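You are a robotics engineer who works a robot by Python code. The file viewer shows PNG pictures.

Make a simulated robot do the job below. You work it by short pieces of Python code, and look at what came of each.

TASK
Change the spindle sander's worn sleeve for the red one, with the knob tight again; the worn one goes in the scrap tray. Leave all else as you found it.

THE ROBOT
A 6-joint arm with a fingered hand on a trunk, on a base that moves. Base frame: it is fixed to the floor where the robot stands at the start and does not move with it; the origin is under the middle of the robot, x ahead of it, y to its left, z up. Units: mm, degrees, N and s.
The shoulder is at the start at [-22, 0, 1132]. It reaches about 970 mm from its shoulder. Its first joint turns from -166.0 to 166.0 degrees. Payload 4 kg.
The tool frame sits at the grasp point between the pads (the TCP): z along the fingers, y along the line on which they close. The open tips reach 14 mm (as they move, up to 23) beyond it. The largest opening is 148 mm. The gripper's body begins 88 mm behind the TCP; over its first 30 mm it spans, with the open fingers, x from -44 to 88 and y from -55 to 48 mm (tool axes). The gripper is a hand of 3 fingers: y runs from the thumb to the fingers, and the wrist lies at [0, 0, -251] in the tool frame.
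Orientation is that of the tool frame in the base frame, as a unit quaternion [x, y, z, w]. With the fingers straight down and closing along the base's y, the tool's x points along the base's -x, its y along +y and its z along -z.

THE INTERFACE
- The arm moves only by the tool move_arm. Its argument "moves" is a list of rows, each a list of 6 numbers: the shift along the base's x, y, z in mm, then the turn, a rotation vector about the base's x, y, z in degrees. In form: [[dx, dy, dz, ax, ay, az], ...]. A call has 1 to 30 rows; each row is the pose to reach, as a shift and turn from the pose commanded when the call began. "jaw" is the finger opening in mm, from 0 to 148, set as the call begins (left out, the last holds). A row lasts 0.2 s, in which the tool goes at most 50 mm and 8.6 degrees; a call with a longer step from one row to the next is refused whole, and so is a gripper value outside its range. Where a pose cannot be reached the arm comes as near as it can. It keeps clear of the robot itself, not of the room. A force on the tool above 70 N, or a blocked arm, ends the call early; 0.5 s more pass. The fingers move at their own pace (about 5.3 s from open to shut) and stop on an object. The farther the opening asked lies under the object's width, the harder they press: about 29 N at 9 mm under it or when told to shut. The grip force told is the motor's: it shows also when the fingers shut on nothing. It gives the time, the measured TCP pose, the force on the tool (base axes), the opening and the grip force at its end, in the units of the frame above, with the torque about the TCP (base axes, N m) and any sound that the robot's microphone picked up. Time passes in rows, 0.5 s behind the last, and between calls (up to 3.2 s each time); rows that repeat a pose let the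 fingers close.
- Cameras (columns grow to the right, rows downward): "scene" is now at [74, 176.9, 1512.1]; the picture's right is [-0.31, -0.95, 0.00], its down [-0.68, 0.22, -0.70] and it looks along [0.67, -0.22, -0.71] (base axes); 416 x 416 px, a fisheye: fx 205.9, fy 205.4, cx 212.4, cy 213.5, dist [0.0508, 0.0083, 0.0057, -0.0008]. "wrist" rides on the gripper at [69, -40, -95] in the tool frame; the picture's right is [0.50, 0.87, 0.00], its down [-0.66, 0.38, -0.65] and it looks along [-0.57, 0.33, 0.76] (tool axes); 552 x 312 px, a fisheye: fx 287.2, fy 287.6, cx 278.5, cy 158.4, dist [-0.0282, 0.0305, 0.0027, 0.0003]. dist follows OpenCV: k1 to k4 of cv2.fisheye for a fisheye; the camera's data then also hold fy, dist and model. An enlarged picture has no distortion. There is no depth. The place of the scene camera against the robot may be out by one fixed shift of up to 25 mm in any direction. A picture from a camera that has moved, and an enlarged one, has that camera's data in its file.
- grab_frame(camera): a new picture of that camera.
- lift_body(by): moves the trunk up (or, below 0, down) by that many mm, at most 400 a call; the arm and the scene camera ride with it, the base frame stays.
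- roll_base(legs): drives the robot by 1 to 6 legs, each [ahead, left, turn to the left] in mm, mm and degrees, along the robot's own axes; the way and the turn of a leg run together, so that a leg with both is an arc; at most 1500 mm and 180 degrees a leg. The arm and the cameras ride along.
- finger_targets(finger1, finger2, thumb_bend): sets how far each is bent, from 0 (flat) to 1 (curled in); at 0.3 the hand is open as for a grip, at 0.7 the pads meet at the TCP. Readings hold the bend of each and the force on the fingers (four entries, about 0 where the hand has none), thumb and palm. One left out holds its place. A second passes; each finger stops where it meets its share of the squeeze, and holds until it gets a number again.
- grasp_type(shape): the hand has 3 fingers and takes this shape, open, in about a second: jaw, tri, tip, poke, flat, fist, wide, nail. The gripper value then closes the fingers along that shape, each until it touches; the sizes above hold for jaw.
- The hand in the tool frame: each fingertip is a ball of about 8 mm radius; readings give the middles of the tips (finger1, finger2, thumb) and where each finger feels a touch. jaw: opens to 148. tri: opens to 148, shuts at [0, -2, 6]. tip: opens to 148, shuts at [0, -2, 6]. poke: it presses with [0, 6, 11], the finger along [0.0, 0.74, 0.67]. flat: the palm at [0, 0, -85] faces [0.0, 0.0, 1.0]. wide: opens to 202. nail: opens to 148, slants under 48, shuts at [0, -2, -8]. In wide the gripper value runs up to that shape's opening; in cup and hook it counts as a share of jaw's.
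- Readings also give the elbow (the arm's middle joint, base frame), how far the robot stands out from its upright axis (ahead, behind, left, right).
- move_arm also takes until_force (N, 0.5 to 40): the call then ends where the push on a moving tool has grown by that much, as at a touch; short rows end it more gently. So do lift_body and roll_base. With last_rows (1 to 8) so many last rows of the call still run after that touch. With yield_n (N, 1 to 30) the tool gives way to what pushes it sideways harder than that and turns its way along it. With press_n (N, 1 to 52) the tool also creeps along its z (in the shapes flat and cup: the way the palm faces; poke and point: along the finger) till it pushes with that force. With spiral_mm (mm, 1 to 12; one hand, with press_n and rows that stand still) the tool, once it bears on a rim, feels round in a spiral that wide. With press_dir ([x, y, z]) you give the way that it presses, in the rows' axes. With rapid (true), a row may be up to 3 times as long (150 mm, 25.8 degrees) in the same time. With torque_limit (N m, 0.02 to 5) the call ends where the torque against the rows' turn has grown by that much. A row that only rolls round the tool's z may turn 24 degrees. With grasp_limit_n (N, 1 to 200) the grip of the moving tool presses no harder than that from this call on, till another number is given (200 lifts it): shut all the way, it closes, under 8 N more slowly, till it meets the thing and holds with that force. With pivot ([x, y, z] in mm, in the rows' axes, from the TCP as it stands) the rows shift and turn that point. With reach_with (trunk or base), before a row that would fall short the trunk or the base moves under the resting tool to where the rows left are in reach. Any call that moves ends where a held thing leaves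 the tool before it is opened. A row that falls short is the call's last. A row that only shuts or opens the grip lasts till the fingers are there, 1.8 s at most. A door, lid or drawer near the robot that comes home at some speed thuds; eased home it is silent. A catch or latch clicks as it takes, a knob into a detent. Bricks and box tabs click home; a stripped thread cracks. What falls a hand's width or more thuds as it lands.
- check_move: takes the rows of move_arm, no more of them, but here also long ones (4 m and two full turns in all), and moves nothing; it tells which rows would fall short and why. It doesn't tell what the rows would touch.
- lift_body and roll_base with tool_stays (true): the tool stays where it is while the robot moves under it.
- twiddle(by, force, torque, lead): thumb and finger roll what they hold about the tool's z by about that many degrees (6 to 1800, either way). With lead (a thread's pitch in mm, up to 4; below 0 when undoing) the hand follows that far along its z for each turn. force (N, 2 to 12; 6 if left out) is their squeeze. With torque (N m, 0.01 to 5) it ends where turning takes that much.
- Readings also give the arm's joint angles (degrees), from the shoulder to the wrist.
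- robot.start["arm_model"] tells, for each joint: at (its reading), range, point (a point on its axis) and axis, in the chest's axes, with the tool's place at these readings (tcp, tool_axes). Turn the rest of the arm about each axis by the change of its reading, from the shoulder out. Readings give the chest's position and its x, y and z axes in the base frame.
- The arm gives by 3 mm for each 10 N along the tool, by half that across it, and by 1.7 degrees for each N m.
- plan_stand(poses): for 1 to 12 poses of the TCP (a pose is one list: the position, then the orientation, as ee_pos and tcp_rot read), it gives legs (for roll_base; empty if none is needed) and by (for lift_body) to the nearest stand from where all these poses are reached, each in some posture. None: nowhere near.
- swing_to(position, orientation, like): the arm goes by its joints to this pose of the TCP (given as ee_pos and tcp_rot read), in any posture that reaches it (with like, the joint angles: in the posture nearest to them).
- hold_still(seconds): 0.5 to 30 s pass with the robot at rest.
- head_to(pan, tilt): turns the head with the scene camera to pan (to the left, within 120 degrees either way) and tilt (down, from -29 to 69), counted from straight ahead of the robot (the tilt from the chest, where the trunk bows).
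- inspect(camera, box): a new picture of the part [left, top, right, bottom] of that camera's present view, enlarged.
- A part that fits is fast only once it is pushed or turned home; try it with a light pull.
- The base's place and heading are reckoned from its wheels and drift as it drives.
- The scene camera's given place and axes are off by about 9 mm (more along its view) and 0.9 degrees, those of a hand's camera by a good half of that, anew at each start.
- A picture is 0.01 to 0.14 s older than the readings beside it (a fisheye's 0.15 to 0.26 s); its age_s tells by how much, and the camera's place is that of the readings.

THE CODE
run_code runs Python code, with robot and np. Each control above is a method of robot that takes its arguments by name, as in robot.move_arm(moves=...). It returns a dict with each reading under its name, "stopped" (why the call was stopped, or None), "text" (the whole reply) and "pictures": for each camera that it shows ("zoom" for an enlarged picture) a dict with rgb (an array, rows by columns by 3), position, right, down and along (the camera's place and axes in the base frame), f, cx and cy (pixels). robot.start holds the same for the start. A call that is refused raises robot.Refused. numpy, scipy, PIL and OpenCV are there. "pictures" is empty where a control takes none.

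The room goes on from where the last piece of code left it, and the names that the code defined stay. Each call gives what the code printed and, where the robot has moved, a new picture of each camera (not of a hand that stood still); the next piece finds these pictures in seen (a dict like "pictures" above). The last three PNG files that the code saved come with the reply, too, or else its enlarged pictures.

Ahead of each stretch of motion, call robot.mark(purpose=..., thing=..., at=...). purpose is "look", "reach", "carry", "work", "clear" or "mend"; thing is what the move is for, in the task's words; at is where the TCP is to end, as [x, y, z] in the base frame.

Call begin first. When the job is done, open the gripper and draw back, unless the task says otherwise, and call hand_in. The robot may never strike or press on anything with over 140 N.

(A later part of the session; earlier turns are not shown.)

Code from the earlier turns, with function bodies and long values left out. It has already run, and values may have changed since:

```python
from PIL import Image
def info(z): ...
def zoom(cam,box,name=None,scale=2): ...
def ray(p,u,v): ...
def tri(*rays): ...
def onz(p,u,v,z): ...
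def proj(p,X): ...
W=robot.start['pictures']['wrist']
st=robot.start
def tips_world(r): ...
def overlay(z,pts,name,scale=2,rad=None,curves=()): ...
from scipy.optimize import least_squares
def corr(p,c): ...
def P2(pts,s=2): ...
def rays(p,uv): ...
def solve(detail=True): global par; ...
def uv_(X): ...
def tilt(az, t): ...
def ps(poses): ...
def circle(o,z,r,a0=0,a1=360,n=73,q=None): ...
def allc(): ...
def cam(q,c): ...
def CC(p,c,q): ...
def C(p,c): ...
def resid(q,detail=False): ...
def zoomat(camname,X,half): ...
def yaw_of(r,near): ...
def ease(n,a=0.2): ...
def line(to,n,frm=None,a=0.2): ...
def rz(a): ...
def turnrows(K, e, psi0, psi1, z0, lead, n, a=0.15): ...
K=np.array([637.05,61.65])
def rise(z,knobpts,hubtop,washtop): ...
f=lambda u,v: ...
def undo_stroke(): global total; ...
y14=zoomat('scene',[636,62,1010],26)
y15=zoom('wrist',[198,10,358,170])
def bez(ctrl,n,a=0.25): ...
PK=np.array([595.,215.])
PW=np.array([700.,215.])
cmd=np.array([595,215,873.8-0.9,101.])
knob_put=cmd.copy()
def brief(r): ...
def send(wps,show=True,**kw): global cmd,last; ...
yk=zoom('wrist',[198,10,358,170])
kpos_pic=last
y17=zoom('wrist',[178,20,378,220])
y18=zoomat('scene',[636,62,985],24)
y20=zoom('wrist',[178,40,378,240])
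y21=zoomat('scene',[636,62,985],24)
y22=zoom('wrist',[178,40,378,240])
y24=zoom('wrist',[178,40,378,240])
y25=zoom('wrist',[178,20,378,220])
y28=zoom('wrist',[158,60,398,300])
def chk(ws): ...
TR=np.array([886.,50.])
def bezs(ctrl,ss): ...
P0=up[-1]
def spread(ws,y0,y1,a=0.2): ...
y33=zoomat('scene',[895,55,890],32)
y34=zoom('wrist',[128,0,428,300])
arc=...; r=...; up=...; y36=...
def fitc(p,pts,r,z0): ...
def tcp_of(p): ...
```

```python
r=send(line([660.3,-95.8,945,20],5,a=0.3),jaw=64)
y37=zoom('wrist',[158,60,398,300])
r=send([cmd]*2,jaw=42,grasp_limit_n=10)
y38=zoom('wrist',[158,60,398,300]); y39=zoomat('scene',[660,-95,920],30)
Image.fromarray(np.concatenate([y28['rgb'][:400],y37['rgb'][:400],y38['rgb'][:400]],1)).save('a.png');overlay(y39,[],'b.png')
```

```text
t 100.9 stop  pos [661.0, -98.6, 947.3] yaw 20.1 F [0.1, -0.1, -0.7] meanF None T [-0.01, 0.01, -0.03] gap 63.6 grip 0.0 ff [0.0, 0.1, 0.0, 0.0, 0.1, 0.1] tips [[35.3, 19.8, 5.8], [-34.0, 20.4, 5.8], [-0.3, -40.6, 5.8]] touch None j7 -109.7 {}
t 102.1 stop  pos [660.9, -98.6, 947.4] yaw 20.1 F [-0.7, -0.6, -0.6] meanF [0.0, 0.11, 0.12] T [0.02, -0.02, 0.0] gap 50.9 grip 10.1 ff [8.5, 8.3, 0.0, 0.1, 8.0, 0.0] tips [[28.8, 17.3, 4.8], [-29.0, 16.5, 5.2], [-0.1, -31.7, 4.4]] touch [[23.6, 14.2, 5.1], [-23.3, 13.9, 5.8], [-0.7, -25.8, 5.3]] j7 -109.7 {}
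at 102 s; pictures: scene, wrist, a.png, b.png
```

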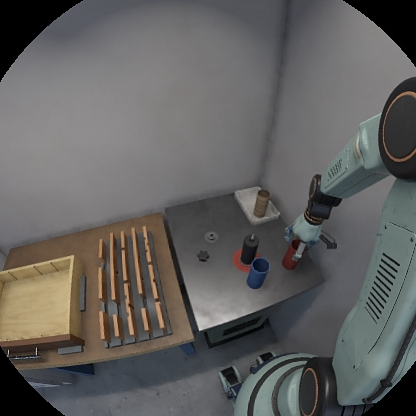

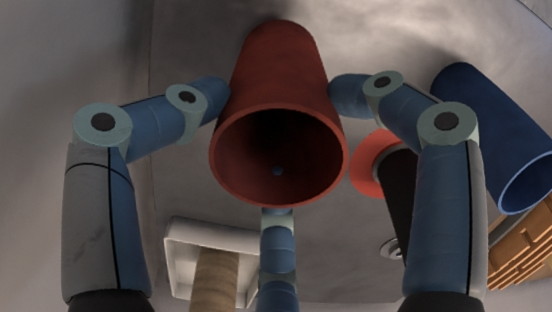

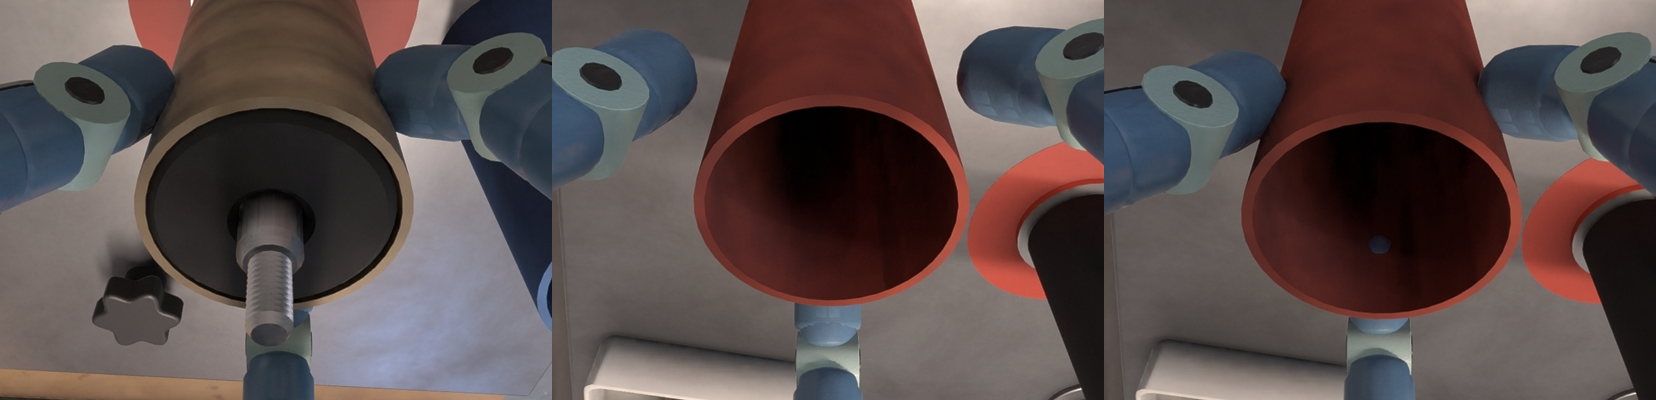

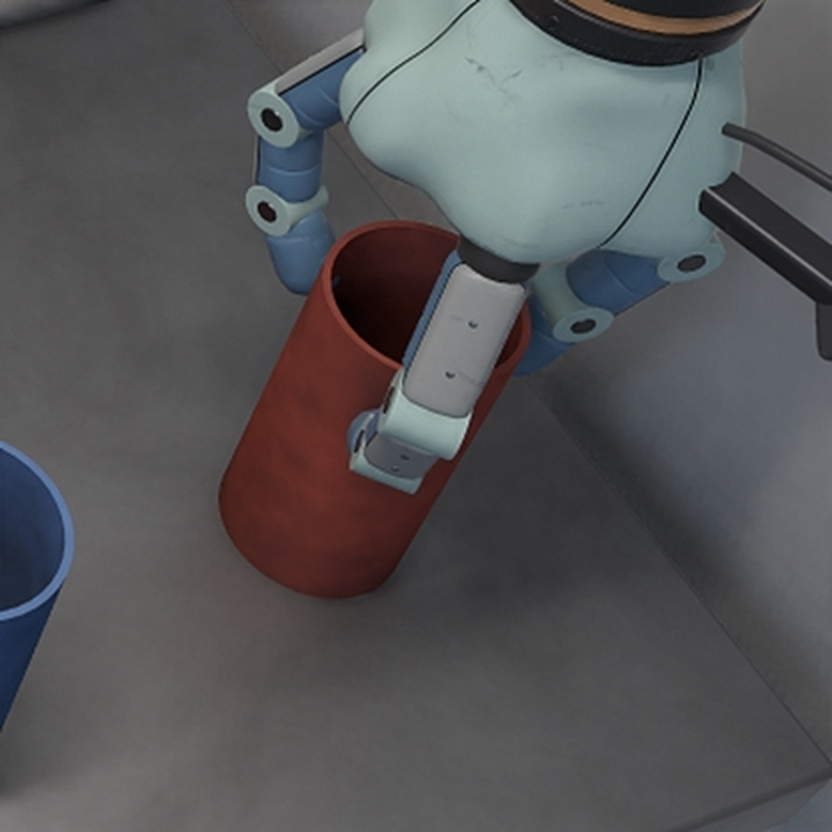

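```python
robot.mark(purpose='carry',thing='red sleeve',at=[637,62,1078])
up=[cmd+[0,0,d,0] for d in(5,17,36)]
arc=bezs([up[-1],[*cmd[:2],1110,20],[*(0.5*cmd[:2]+0.5*K),1160,60],[*K,1165,101],[*K,1094,101]],[24,28,30,30,30,30,28,25,21,17,13,10])
spread(arc,20,101,0.15)
dn=[np.array([*K,z,101]) for z in(1087,1082,1079,1078)]
print(np.round(arc))
r=send(up+arc+dn)
y40=zoomat('scene',[637,61,1020],34); y41=zoomat('scene',[637,61,975],18); y42=zoom('wrist',[168,0,388,220]); y43=zoom('wrist',[228,0,328,100])
overlay(y40,[],'a.png');overlay(y42,[],'b.png');overlay(y43,[],'c.png')
```

```text
[[ 660.  -95. 1005.   22.]
 [ 659.  -90. 1034.   29.]
 [ 658.  -81. 1063.   37.]
 [ 656.  -66. 1090.   45.]
 [ 653.  -47. 1113.   53.]
 [ 649.  -22. 1131.   60.]
 [ 646.    4. 1141.   68.]
 [ 642.   29. 1141.   76.]
 [ 639.   48. 1131.   84.]
 [ 638.   58. 1117.   92.]
 [ 637.   61. 1104.   99.]
 [ 637.   62. 1094.  101.]]
t 106.2 stop  pos [638.2, 61.7, 1078.7] yaw 100.9 F [0.6, -0.7, -1.1] meanF None T [0.01, 0.01, -0.03] gap 50.7 grip 9.8 ff [8.8, 9.2, 0.0, 0.1, 7.8, 0.0] tips [[28.4, 17.3, 6.0], [-29.0, 16.5, 5.2], [-0.1, -31.7, 4.4]] touch [[22.6, 15.2, 6.0], [-24.0, 14.9, 4.2], [-0.3, -25.6, 4.4]] j7 -165.0 {}
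at 106 s; pictures: scene, wrist, a.png, b.png, c.png
```

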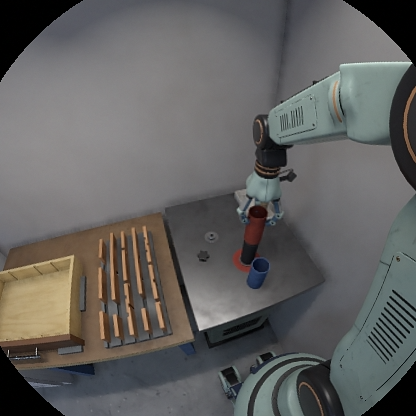

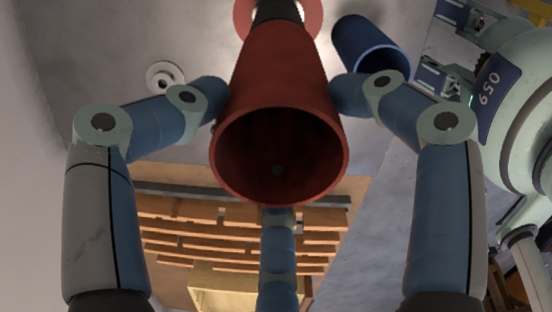

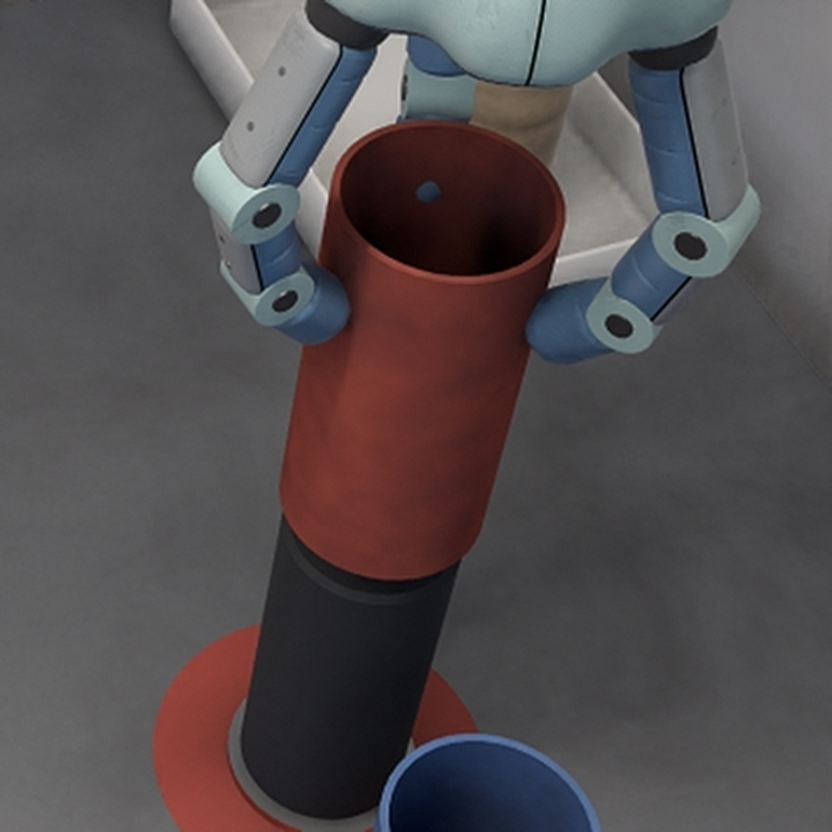

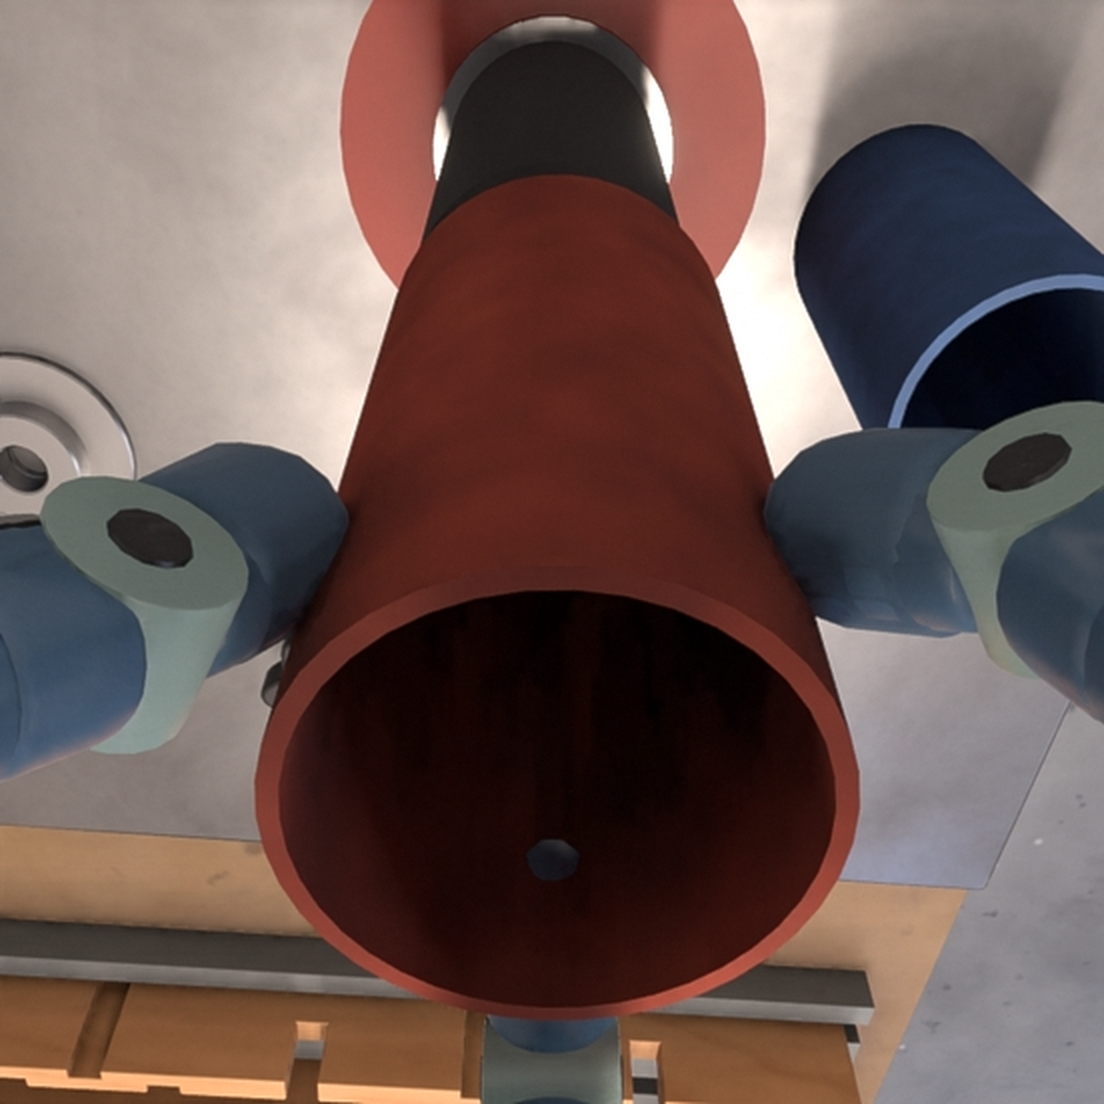

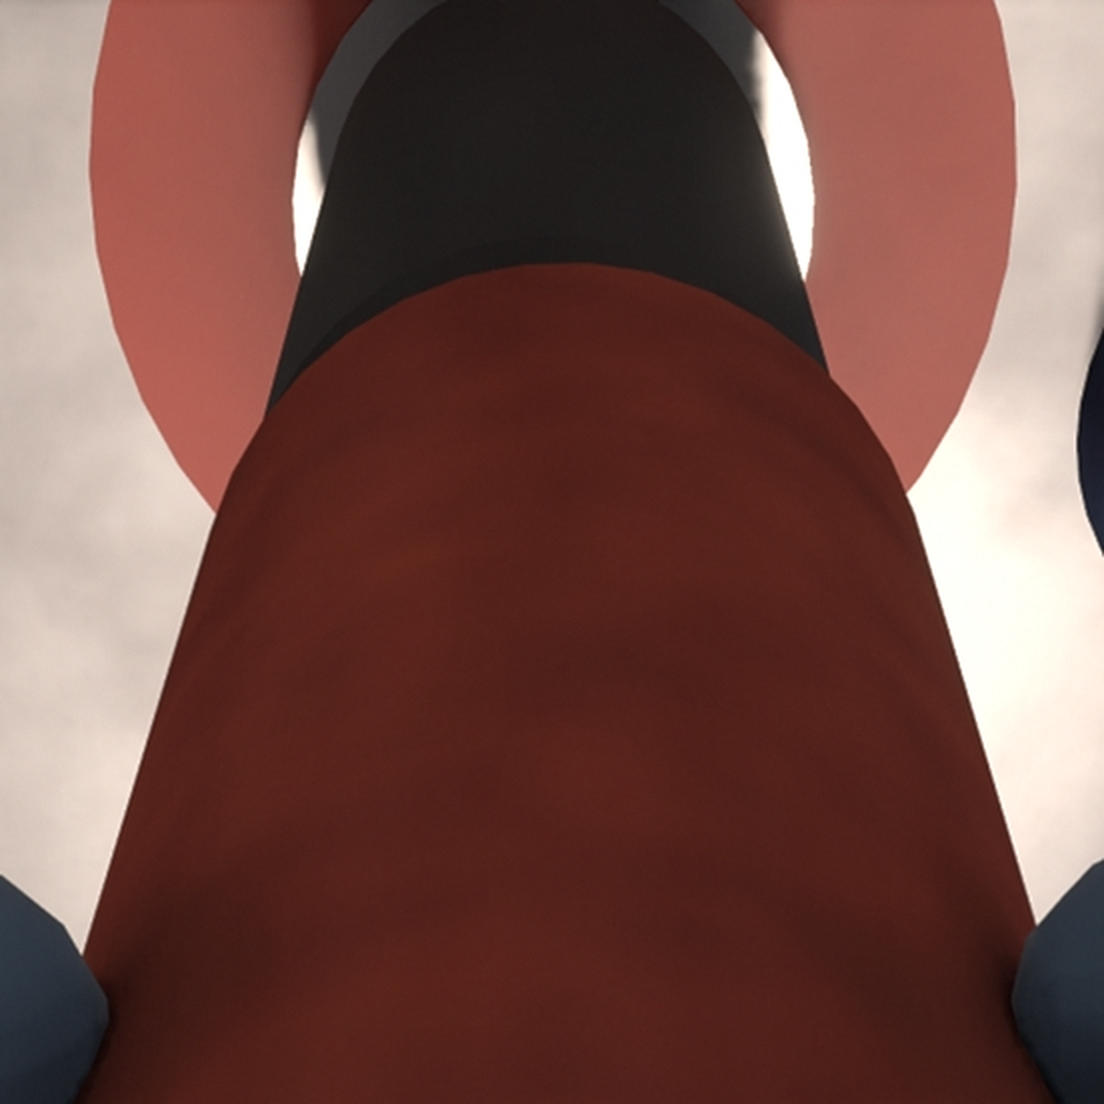

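```python
from scipy.ndimage import map_coordinates, gaussian_filter
def edge_pts(z,a,b,n=25,w=3):
    im=gaussian_filter(z['rgb'].astype(float),(0.6,0.6,0)); a,b=P2(a),P2(b); t=(b-a)/np.linalg.norm(b-a); nn=np.array([-t[1],t[0]]); out=[]
    s=np.linspace(-w,w,61)
    for q in np.linspace(a,b,n):
        pp=q[None]+s[:,None]*nn; v=np.stack([map_coordinates(im[...,k],[pp[:,1],pp[:,0]],order=3) for k in range(3)],1)
        g=np.linalg.norm(np.gradient(v,axis=0),axis=1); out.append(pp[np.argmax(g)])
    return np.array(out)
def plane(p,pts):
    O,D=rays(p,pts); n=np.linalg.svd(D)[2][-1]; e=np.abs(D@n); n=np.linalg.svd(D[e<=np.quantile(e,.8)])[2][-1]; return n*np.sign(n@p['right'])
def axis_plane(z,c,l,rr):
    p=C(z,c); n1=plane(p,edge_pts(z,*l)); n2=plane(p,edge_pts(z,*rr)); n=n1+n2; return p['position'],n/np.linalg.norm(n),n1
def axis_at(pl,zz):
    A=np.array([q[1][:2] for q in pl]); b=np.array([q[1]@q[0]-q[1][2]*zz for q in pl]); x=np.linalg.solve(A,b)
    return x.round(2),[round(abs((np.r_[x,zz]-q[0])@q[2]),2) for q in pl]
sl=[axis_plane(y40,'n',[(281,485),(302,350)],[(484,522),(526,368)]),axis_plane(y43,'w',[(212,522),(86,945)],[(917,525),(1033,915)])]
dr=[axis_plane(y40,'n',[(281,528),(244,725)],[(459,570),(412,738)]),axis_plane(y43,'w',[(271,398),(330,175)],[(826,365),(768,155)])]
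for zz in(870,968,1075): print(zz,'sleeve',axis_at(sl,zz),'drum',axis_at(dr,zz))
```

```text
870 sleeve (array([635.55,  61.66]), [np.float64(27.4), np.float64(27.95)]) drum (array([636.54,  62.86]), [np.float64(24.81), np.float64(25.47)])
968 sleeve (array([635.57,  62.37]), [np.float64(27.38), np.float64(28.03)]) drum (array([636.45,  62.72]), [np.float64(24.83), np.float64(25.56)])
1075 sleeve (array([635.6 ,  63.14]), [np.float64(27.37), np.float64(28.12)]) drum (array([636.36,  62.57]), [np.float64(24.85), np.float64(25.67)])
at 106 s; pictures: none, as the robot has not moved
```

```python
robot.mark(purpose='work',thing='red sleeve',at=[637.8,61.4,949])
zs=[1075,1072,1069,1066,1063,1059]+list(np.arange(1054,956,-5.2))+[955,951,948,945,942]
rows=[[K[0]+np.interp(z,[950,1072,1078],[0.4,0.85,0]),K[1]+np.interp(z,[950,1072,1078],[0.0,0.4,0]),z,101] for z in zs]
print(len(rows))
r=send(rows,until_force=5); print(cmd)
y44=zoomat('scene',[636,62,940],30); y45=zoom('wrist',[158,60,398,300]); overlay(y44,[],'a.png');overlay(y45,[],'b.png')
```

```text
30
t 112.9 stop stopped in row 30: the force on the tool changed by as much as was ask pos [638.0, 61.2, 950.1] yaw 100.9 F [0.5, 0.4, 1.1] meanF None T [0.04, -0.01, 0.01] gap 51.5 grip 10.0 ff [9.6, 9.7, 0.0, 0.1, 8.2, 0.0] tips [[28.2, 16.3, 5.3], [-29.0, 16.5, 5.2], [-0.1, -31.7, 4.4]] touch [[23.0, 15.1, 4.7], [-24.1, 15.1, 5.0], [-0.4, -26.1, 4.7]] j7 -165.3 {}
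[637.45150552  61.65133824 949.2244898  101.        ]
at 113 s; pictures: scene, wrist, a.png, b.png
```

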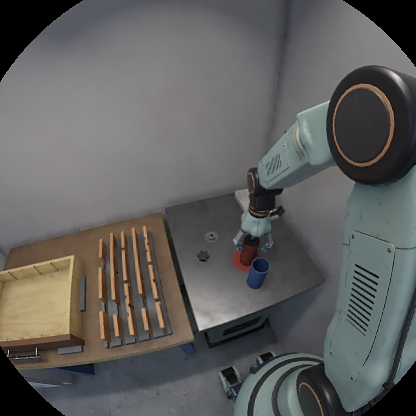

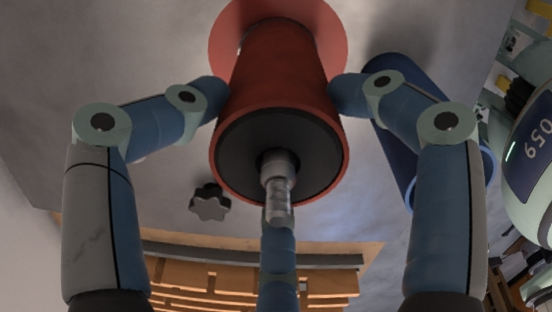

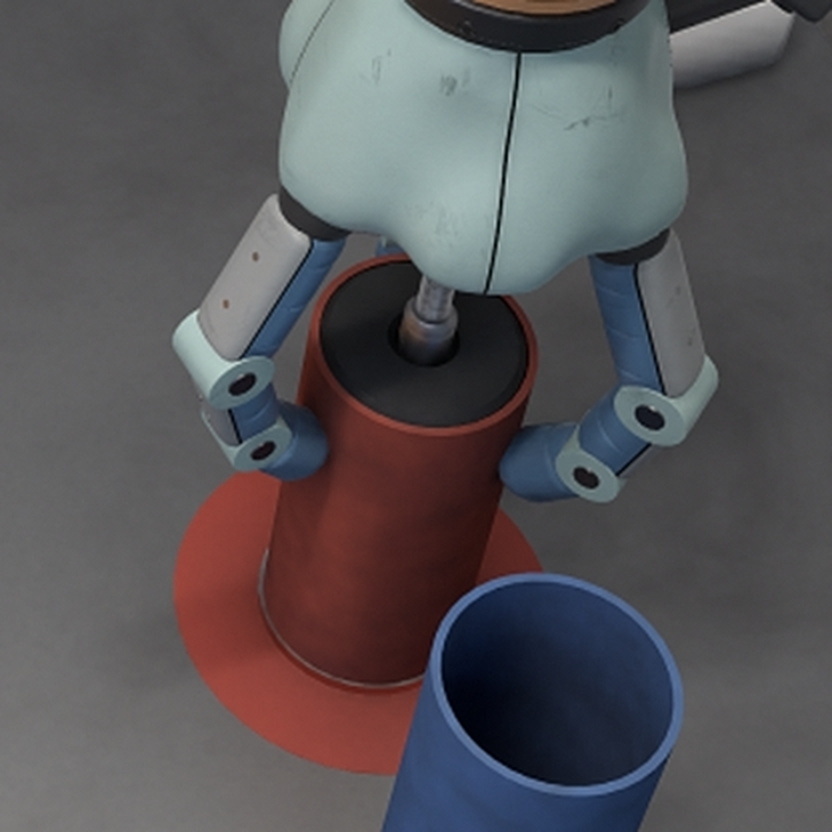

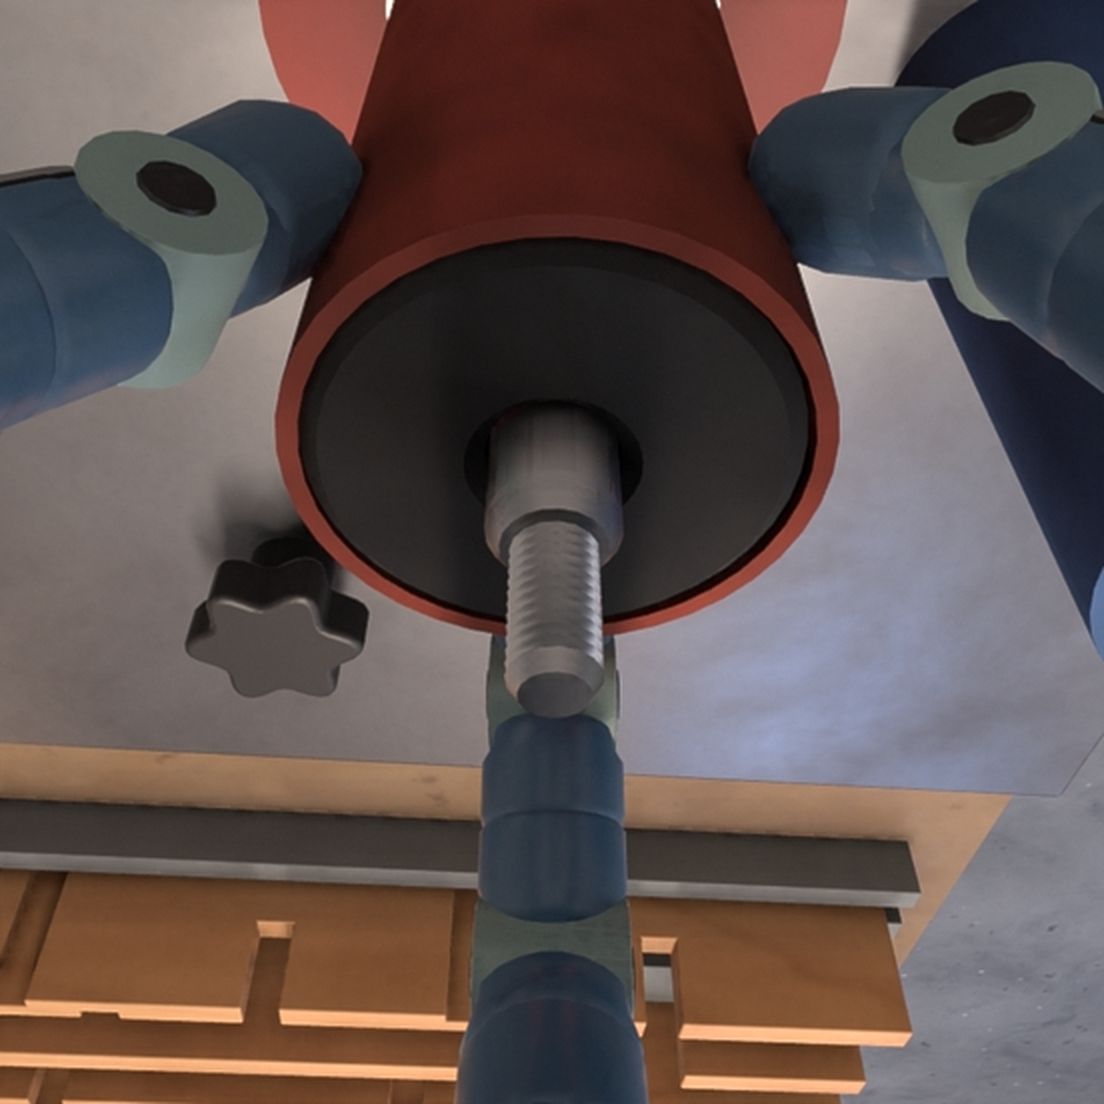

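```python
robot.mark(purpose='clear',thing='red sleeve',at=[637,62,995])
send([cmd,cmd]+[cmd+[0,0,d,0] for d in(6,18,33,46)],jaw=70)
robot.mark(purpose='reach',thing='washer',at=[700,215,867])
arc=bezs([cmd,cmd+[0,0,85,0],[*PW,1060,101],[*PW,960,101],[*PW,878,101]],[12,20,26,30,34,34,34,30,24,18,12,6])
r=send(arc,jaw=38)
y46=zoom('wrist',[178,40,378,240])
Image.fromarray(np.concatenate([y24['rgb'],y46['rgb']],1)).save('a.png')
```

```text
t 115.2 stop  pos [635.8, 60.5, 995.4] yaw 100.9 F [-0.9, 0.4, 0.2] meanF None T [0.01, 0.04, 0.0] gap 69.3 grip 0.0 ff [0.0, 0.0, 0.0, 0.0, 0.0, 0.1] tips [[36.8, 20.7, 5.7], [-36.4, 20.6, 5.7], [-0.7, -43.3, 6.3]] touch None j7 -165.2 {}
t 118.0 stop  pos [700.6, 213.5, 877.8] yaw 100.9 F [0.5, -0.1, 0.8] meanF None T [0.0, 0.0, -0.01] gap 36.8 grip 0.0 ff [0.0, 0.0, 0.1, 0.0, 0.1, 0.0] tips [[22.4, 12.7, 6.2], [-23.2, 12.9, 6.2], [0.2, -27.0, 6.8]] touch None j7 -152.9 {}
at 118 s; pictures: scene, wrist, a.png
```

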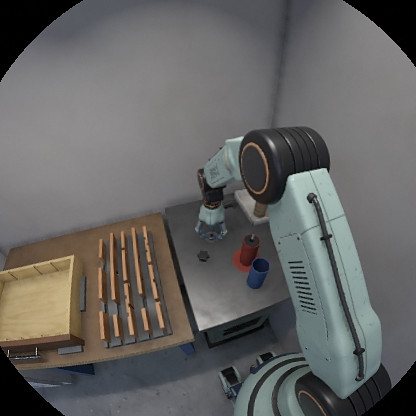

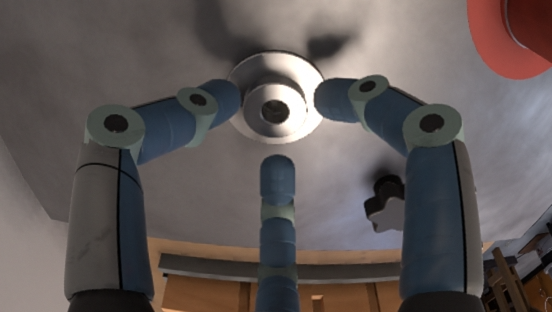

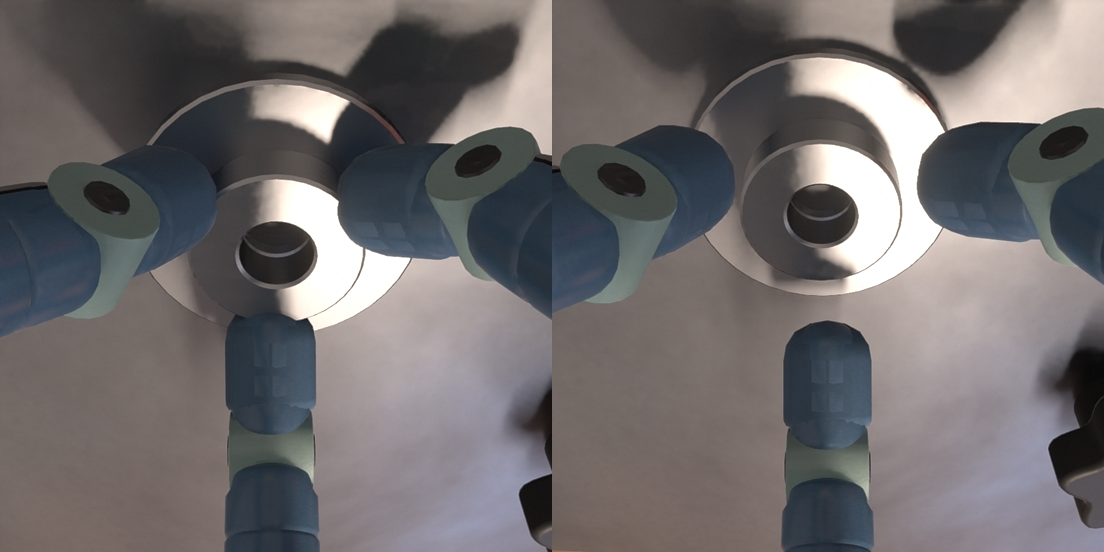

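```python
r=send([cmd+[min(d,4)*0.2,min(d,4)*0.2,-d,0] for d in (3,5.5,7.5,9,10.5,12,13.5,15)],until_force=2.5); print(cmd)
r=send([cmd]*3,jaw=20,grasp_limit_n=14)
washer_grip2=cmd.copy()
y47=zoom('wrist',[178,40,378,240])
ok=26<r['finger_gap']<31 and all(t is not None for t in r['touch'])
if ok:
    robot.mark(purpose='carry',thing='washer',at=[637,62,988])
    up=[cmd+[0,0,d,0] for d in(3,10,22)]
    arc=bezs([up[-1],[*PW,1000,101],[*PW,1060,101],[*K,1085,101],[*K,1026,101]],[18,24,28,30,30,30,28,24,20,15,10,6,3])
    r=send(up+arc+[[*K,1024,101],[*K,1023,101]])
    y48=zoom('wrist',[178,40,378,240]); y49=zoomat('scene',[636,62,1000],24); y50=zoom('wrist',[208,10,348,150])
    Image.fromarray(np.concatenate([y22['rgb'],y47['rgb'],y48['rgb']],1)).save('a.png')
    overlay(y49,[],'b.png');overlay(y50,[],'c.png')
```

```text
t 119.9 stop stopped in row 7: the force on the tool changed by as much as was aske pos [700.8, 214.4, 869.3] yaw 100.9 F [-0.1, 0.0, 0.5] meanF None T [0.01, 0.01, -0.02] gap 36.8 grip 0.0 ff [0.2, 0.7, 0.0, 0.0, 0.0, 0.0] tips [[22.4, 12.7, 6.2], [-23.2, 12.9, 6.2], [0.2, -27.0, 6.8]] touch [None, [-23.3, 11.5, 14.9], None] j7 -152.9 {}
[700.8       215.8       868.3877551 101.       ]
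t 121.2 stop  pos [701.2, 214.4, 867.8] yaw 100.9 F [-0.2, -0.1, -0.4] meanF [-0.1, -0.02, 0.62] T [0.03, 0.0, 0.0] gap 27.9 grip 13.5 ff [12.6, 12.5, 0.1, 0.1, 11.9, 0.0] tips [[17.9, 10.1, 5.3], [-17.7, 9.2, 5.7], [0.0, -19.9, 4.4]] touch [[14.3, 8.7, 5.0], [-13.5, 7.1, 5.3], [0.0, -14.6, 4.1]] j7 -152.8 {}
t 125.3 stop  pos [637.8, 60.8, 1025.0] yaw 100.9 F [-0.1, -0.7, -2.1] meanF None T [0.03, 0.01, 0.0] gap 27.9 grip 13.8 ff [13.7, 12.4, 0.0, 0.1, 11.5, 0.1] tips [[18.0, 10.7, 4.9], [-18.2, 11.2, 4.4], [0.0, -19.9, 4.4]] touch [[14.1, 7.8, 4.9], [-13.8, 8.0, 4.6], [0.0, -15.3, 4.8]] j7 -165.1 {}
at 125 s; pictures: scene, wrist, a.png, b.png, c.png
```

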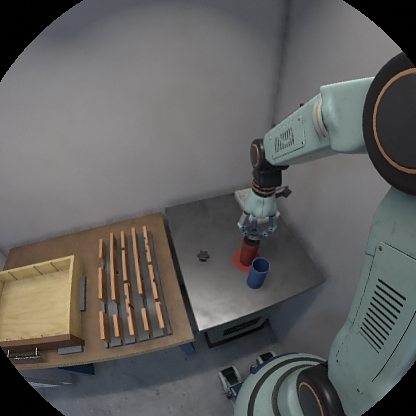

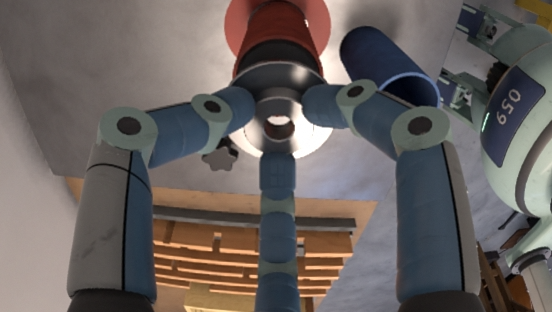

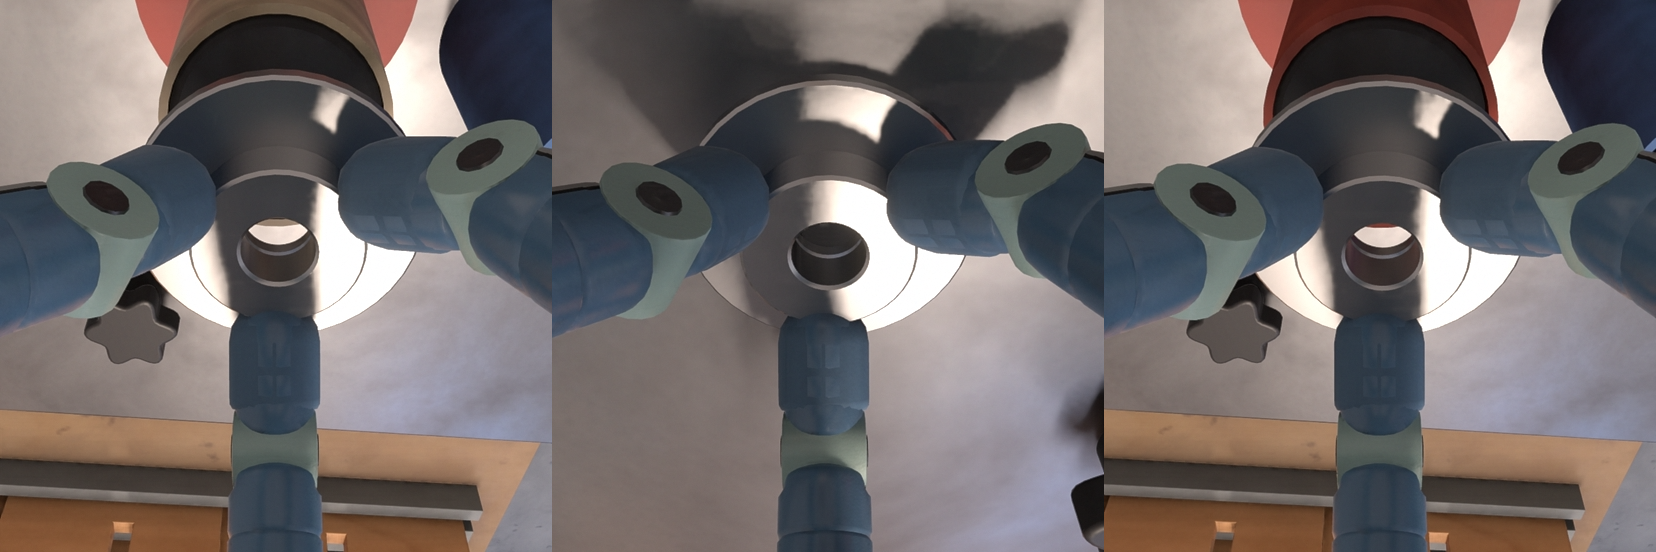

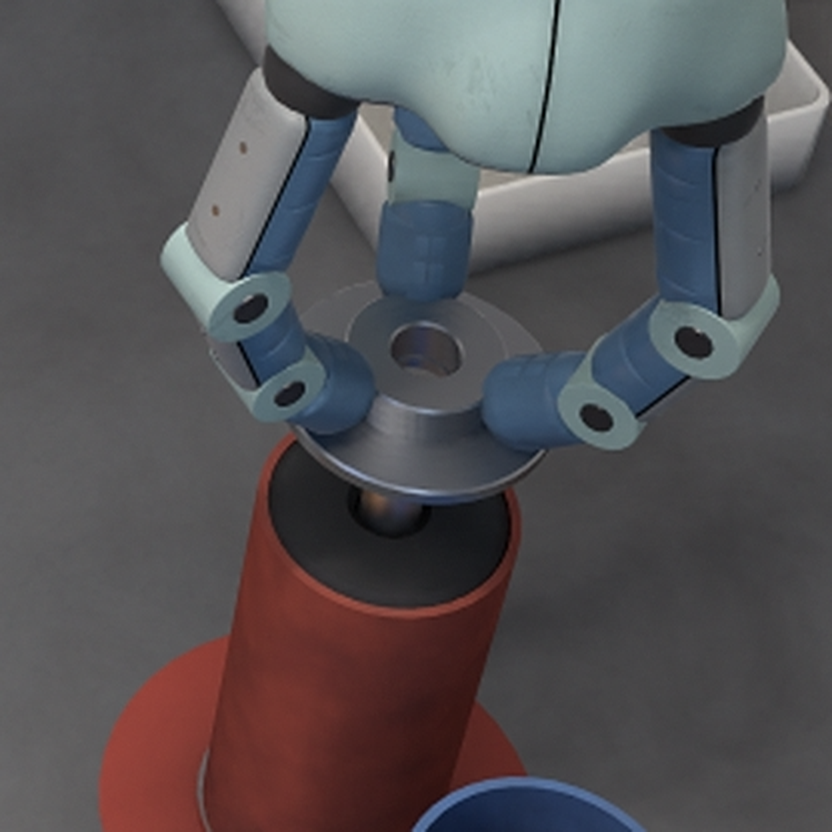

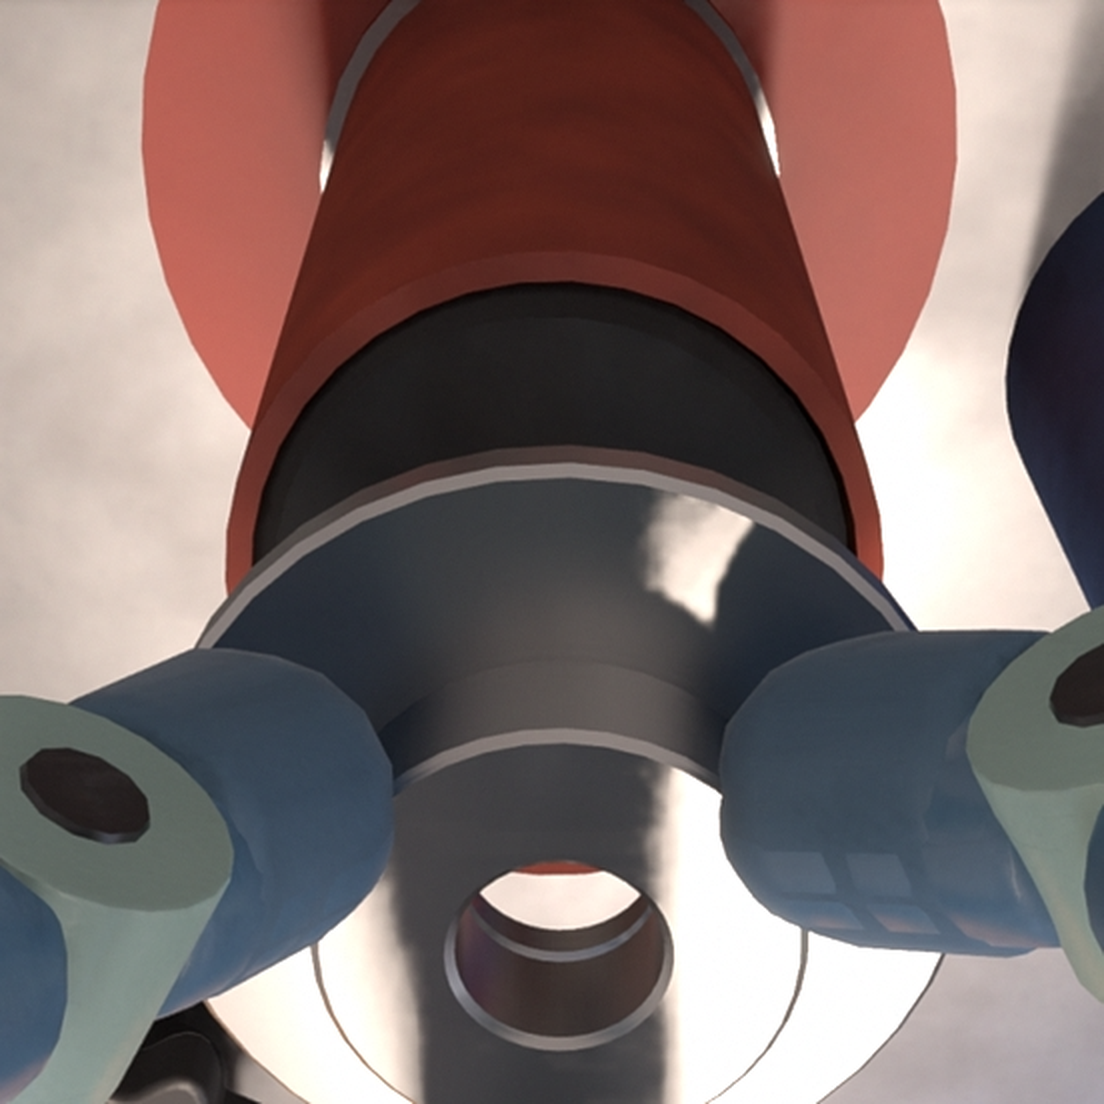

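```python
h_now=tri(ray(C(y49,'n'),*P2((427,350))),ray(C(y48,'w'),1382-1104,256))
h_old=tri(ray(C(y18,'n'),*P2((419,416))),ray(C(y17,'w'),*P2((538,549))))
h_old2=tri(ray(C(y14,'n'),*P2((383,492))),ray(C(y15,'w'),*P2((549,510))))
print(h_now,h_old,h_old2)
p=C(y49,'n'); print('drum top',onz(p,*P2((389,503)),968.5))
```

```text
(array([ 637.4,   62.1, 1018.2]), [0.2, 0.2]) (array([638.2,  61. , 980.4]), [0.4, 0.4]) (array([637.8,  62.3, 981.7]), [0.2, 0.2])
drum top [637.01116093  62.33521386 968.5       ]
at 125 s; pictures: none, as the robot has not moved
```

```python
zs=[1020,1016,1012,1008,1004,1001,998,995,992,990,988,986,984,982]
r=send([[K[0]+0.3,K[1]-0.3,z,101] for z in zs],until_force=3.5); print(cmd)
y51=zoom('wrist',[178,40,378,240]); y52=zoomat('scene',[636,62,985],24)
Image.fromarray(np.concatenate([y20['rgb'],y51['rgb']],1)).save('a.png');Image.fromarray(np.concatenate([y21['rgb'],y52['rgb']],1)).resize((1664,832),Image.LANCZOS).save('b.png')
```

```text
t 128.6 stop stopped in row 14: the force on the tool changed by as much as was ask pos [638.0, 60.8, 987.5] yaw 101.0 F [0.6, -0.6, 0.8] meanF None T [0.03, -0.03, 0.01] gap 28.1 grip 14.0 ff [13.3, 12.4, 0.1, 0.1, 12.0, 0.0] tips [[18.0, 10.7, 4.9], [-18.4, 9.7, 5.2], [0.0, -19.9, 4.4]] touch [[14.0, 8.6, 6.1], [-13.6, 8.3, 5.0], [0.7, -14.9, 5.1]] j7 -165.2 {}
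[637.35       61.35      986.6122449 101.       ]
at 129 s; pictures: scene, wrist, a.png, b.png
```

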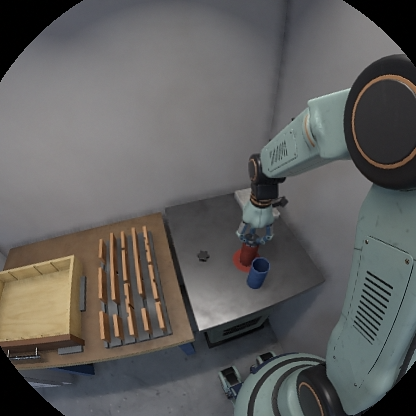

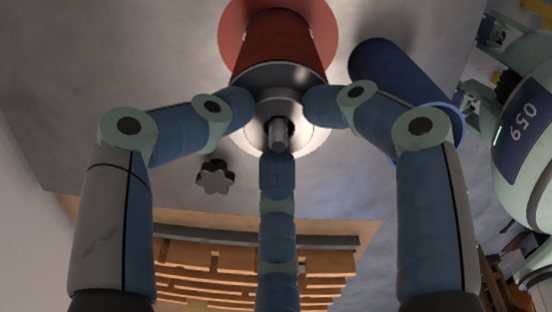

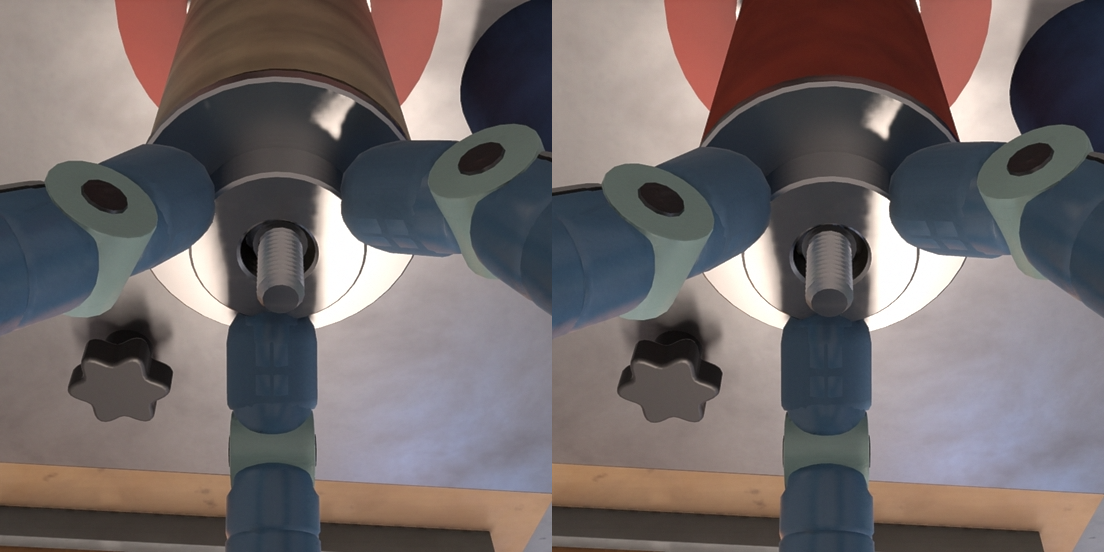

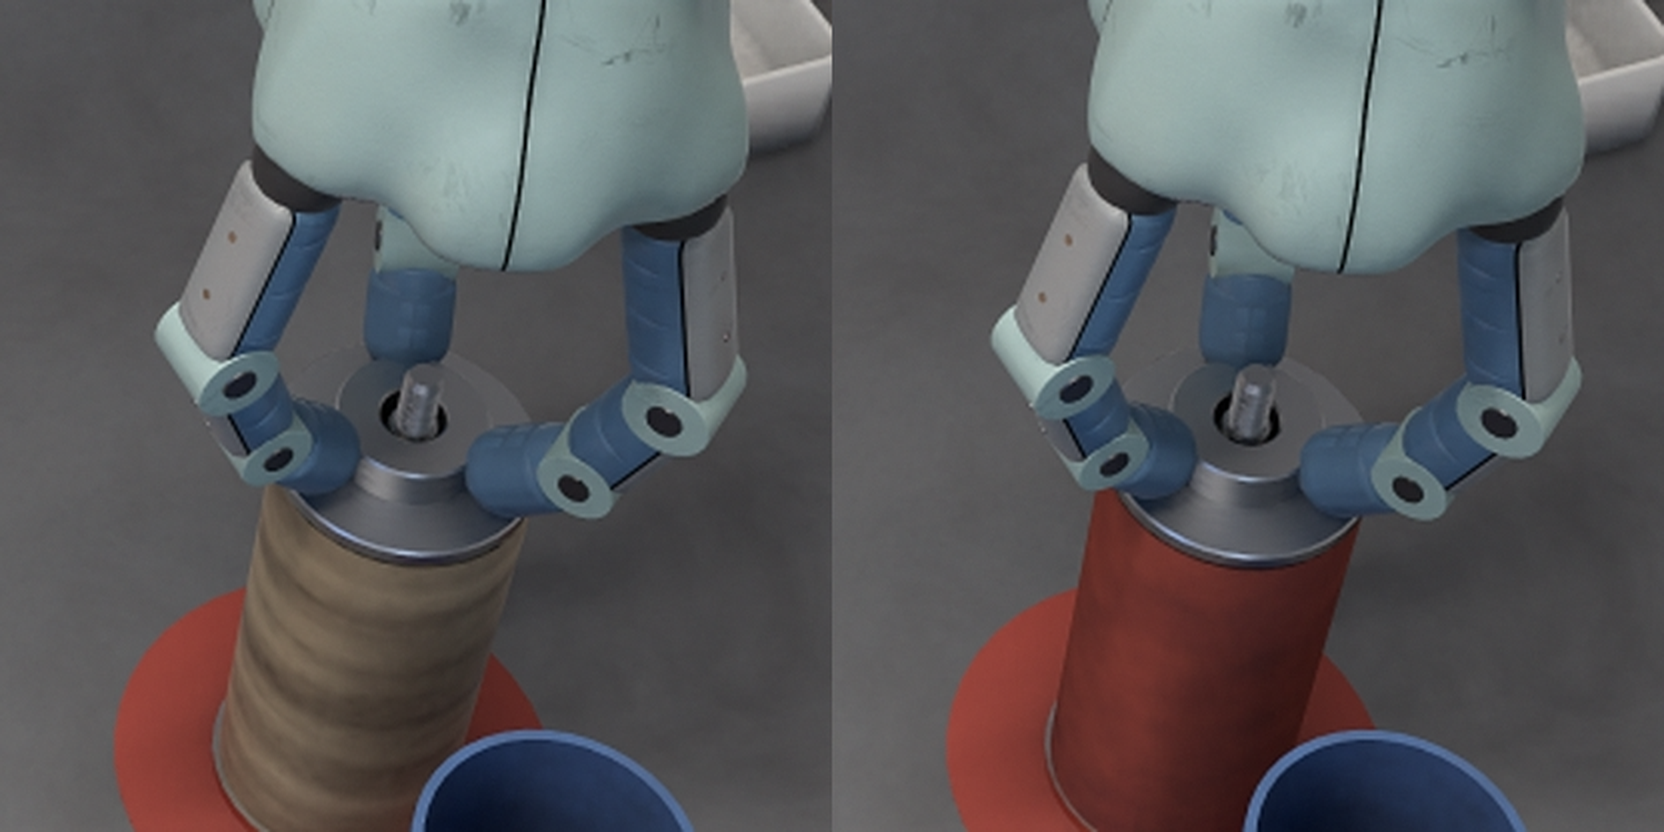

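```python
robot.mark(purpose='clear',thing='washer',at=[637,61,1020])
send([cmd],jaw=38,show=False)
robot.mark(purpose='reach',thing='knob',at=[595,215,873])
up=[cmd+[0,0,d,0] for d in(6,18)]
arc=bezs([up[-1],up[-1]+[0,0,65,0],[*PK,1055,101],[*PK,960,101],[*PK,knob_put[2]+32,101]],[16,20,26,30,32,32,30,26,22,16,10,5])
r=send(up+arc,jaw=52)
y53=zoom('wrist',[198,10,358,170])
Image.fromarray(np.concatenate([yk['rgb'],y53['rgb']],1)).save('a.png'); print(kpos_pic['ee_pos'])
y54=zoomat('scene',[636,62,985],24); overlay(y54,[],'b.png',scale=1)
```

```text
t 132.9 stop  pos [596.8, 213.2, 906.6] yaw 100.7 F [0.7, 0.6, 1.4] meanF None T [0.0, -0.01, -0.01] gap 53.9 grip 0.0 ff [0.0, 0.0, 0.1, 0.0, 0.0, 0.0] tips [[29.2, 17.3, 4.9], [-29.5, 16.5, 5.7], [-0.2, -33.7, 4.3]] touch None j7 -144.5 {}
[595.0, 212.6, 905.7]
at 133 s; pictures: scene, wrist, a.png, b.png
```

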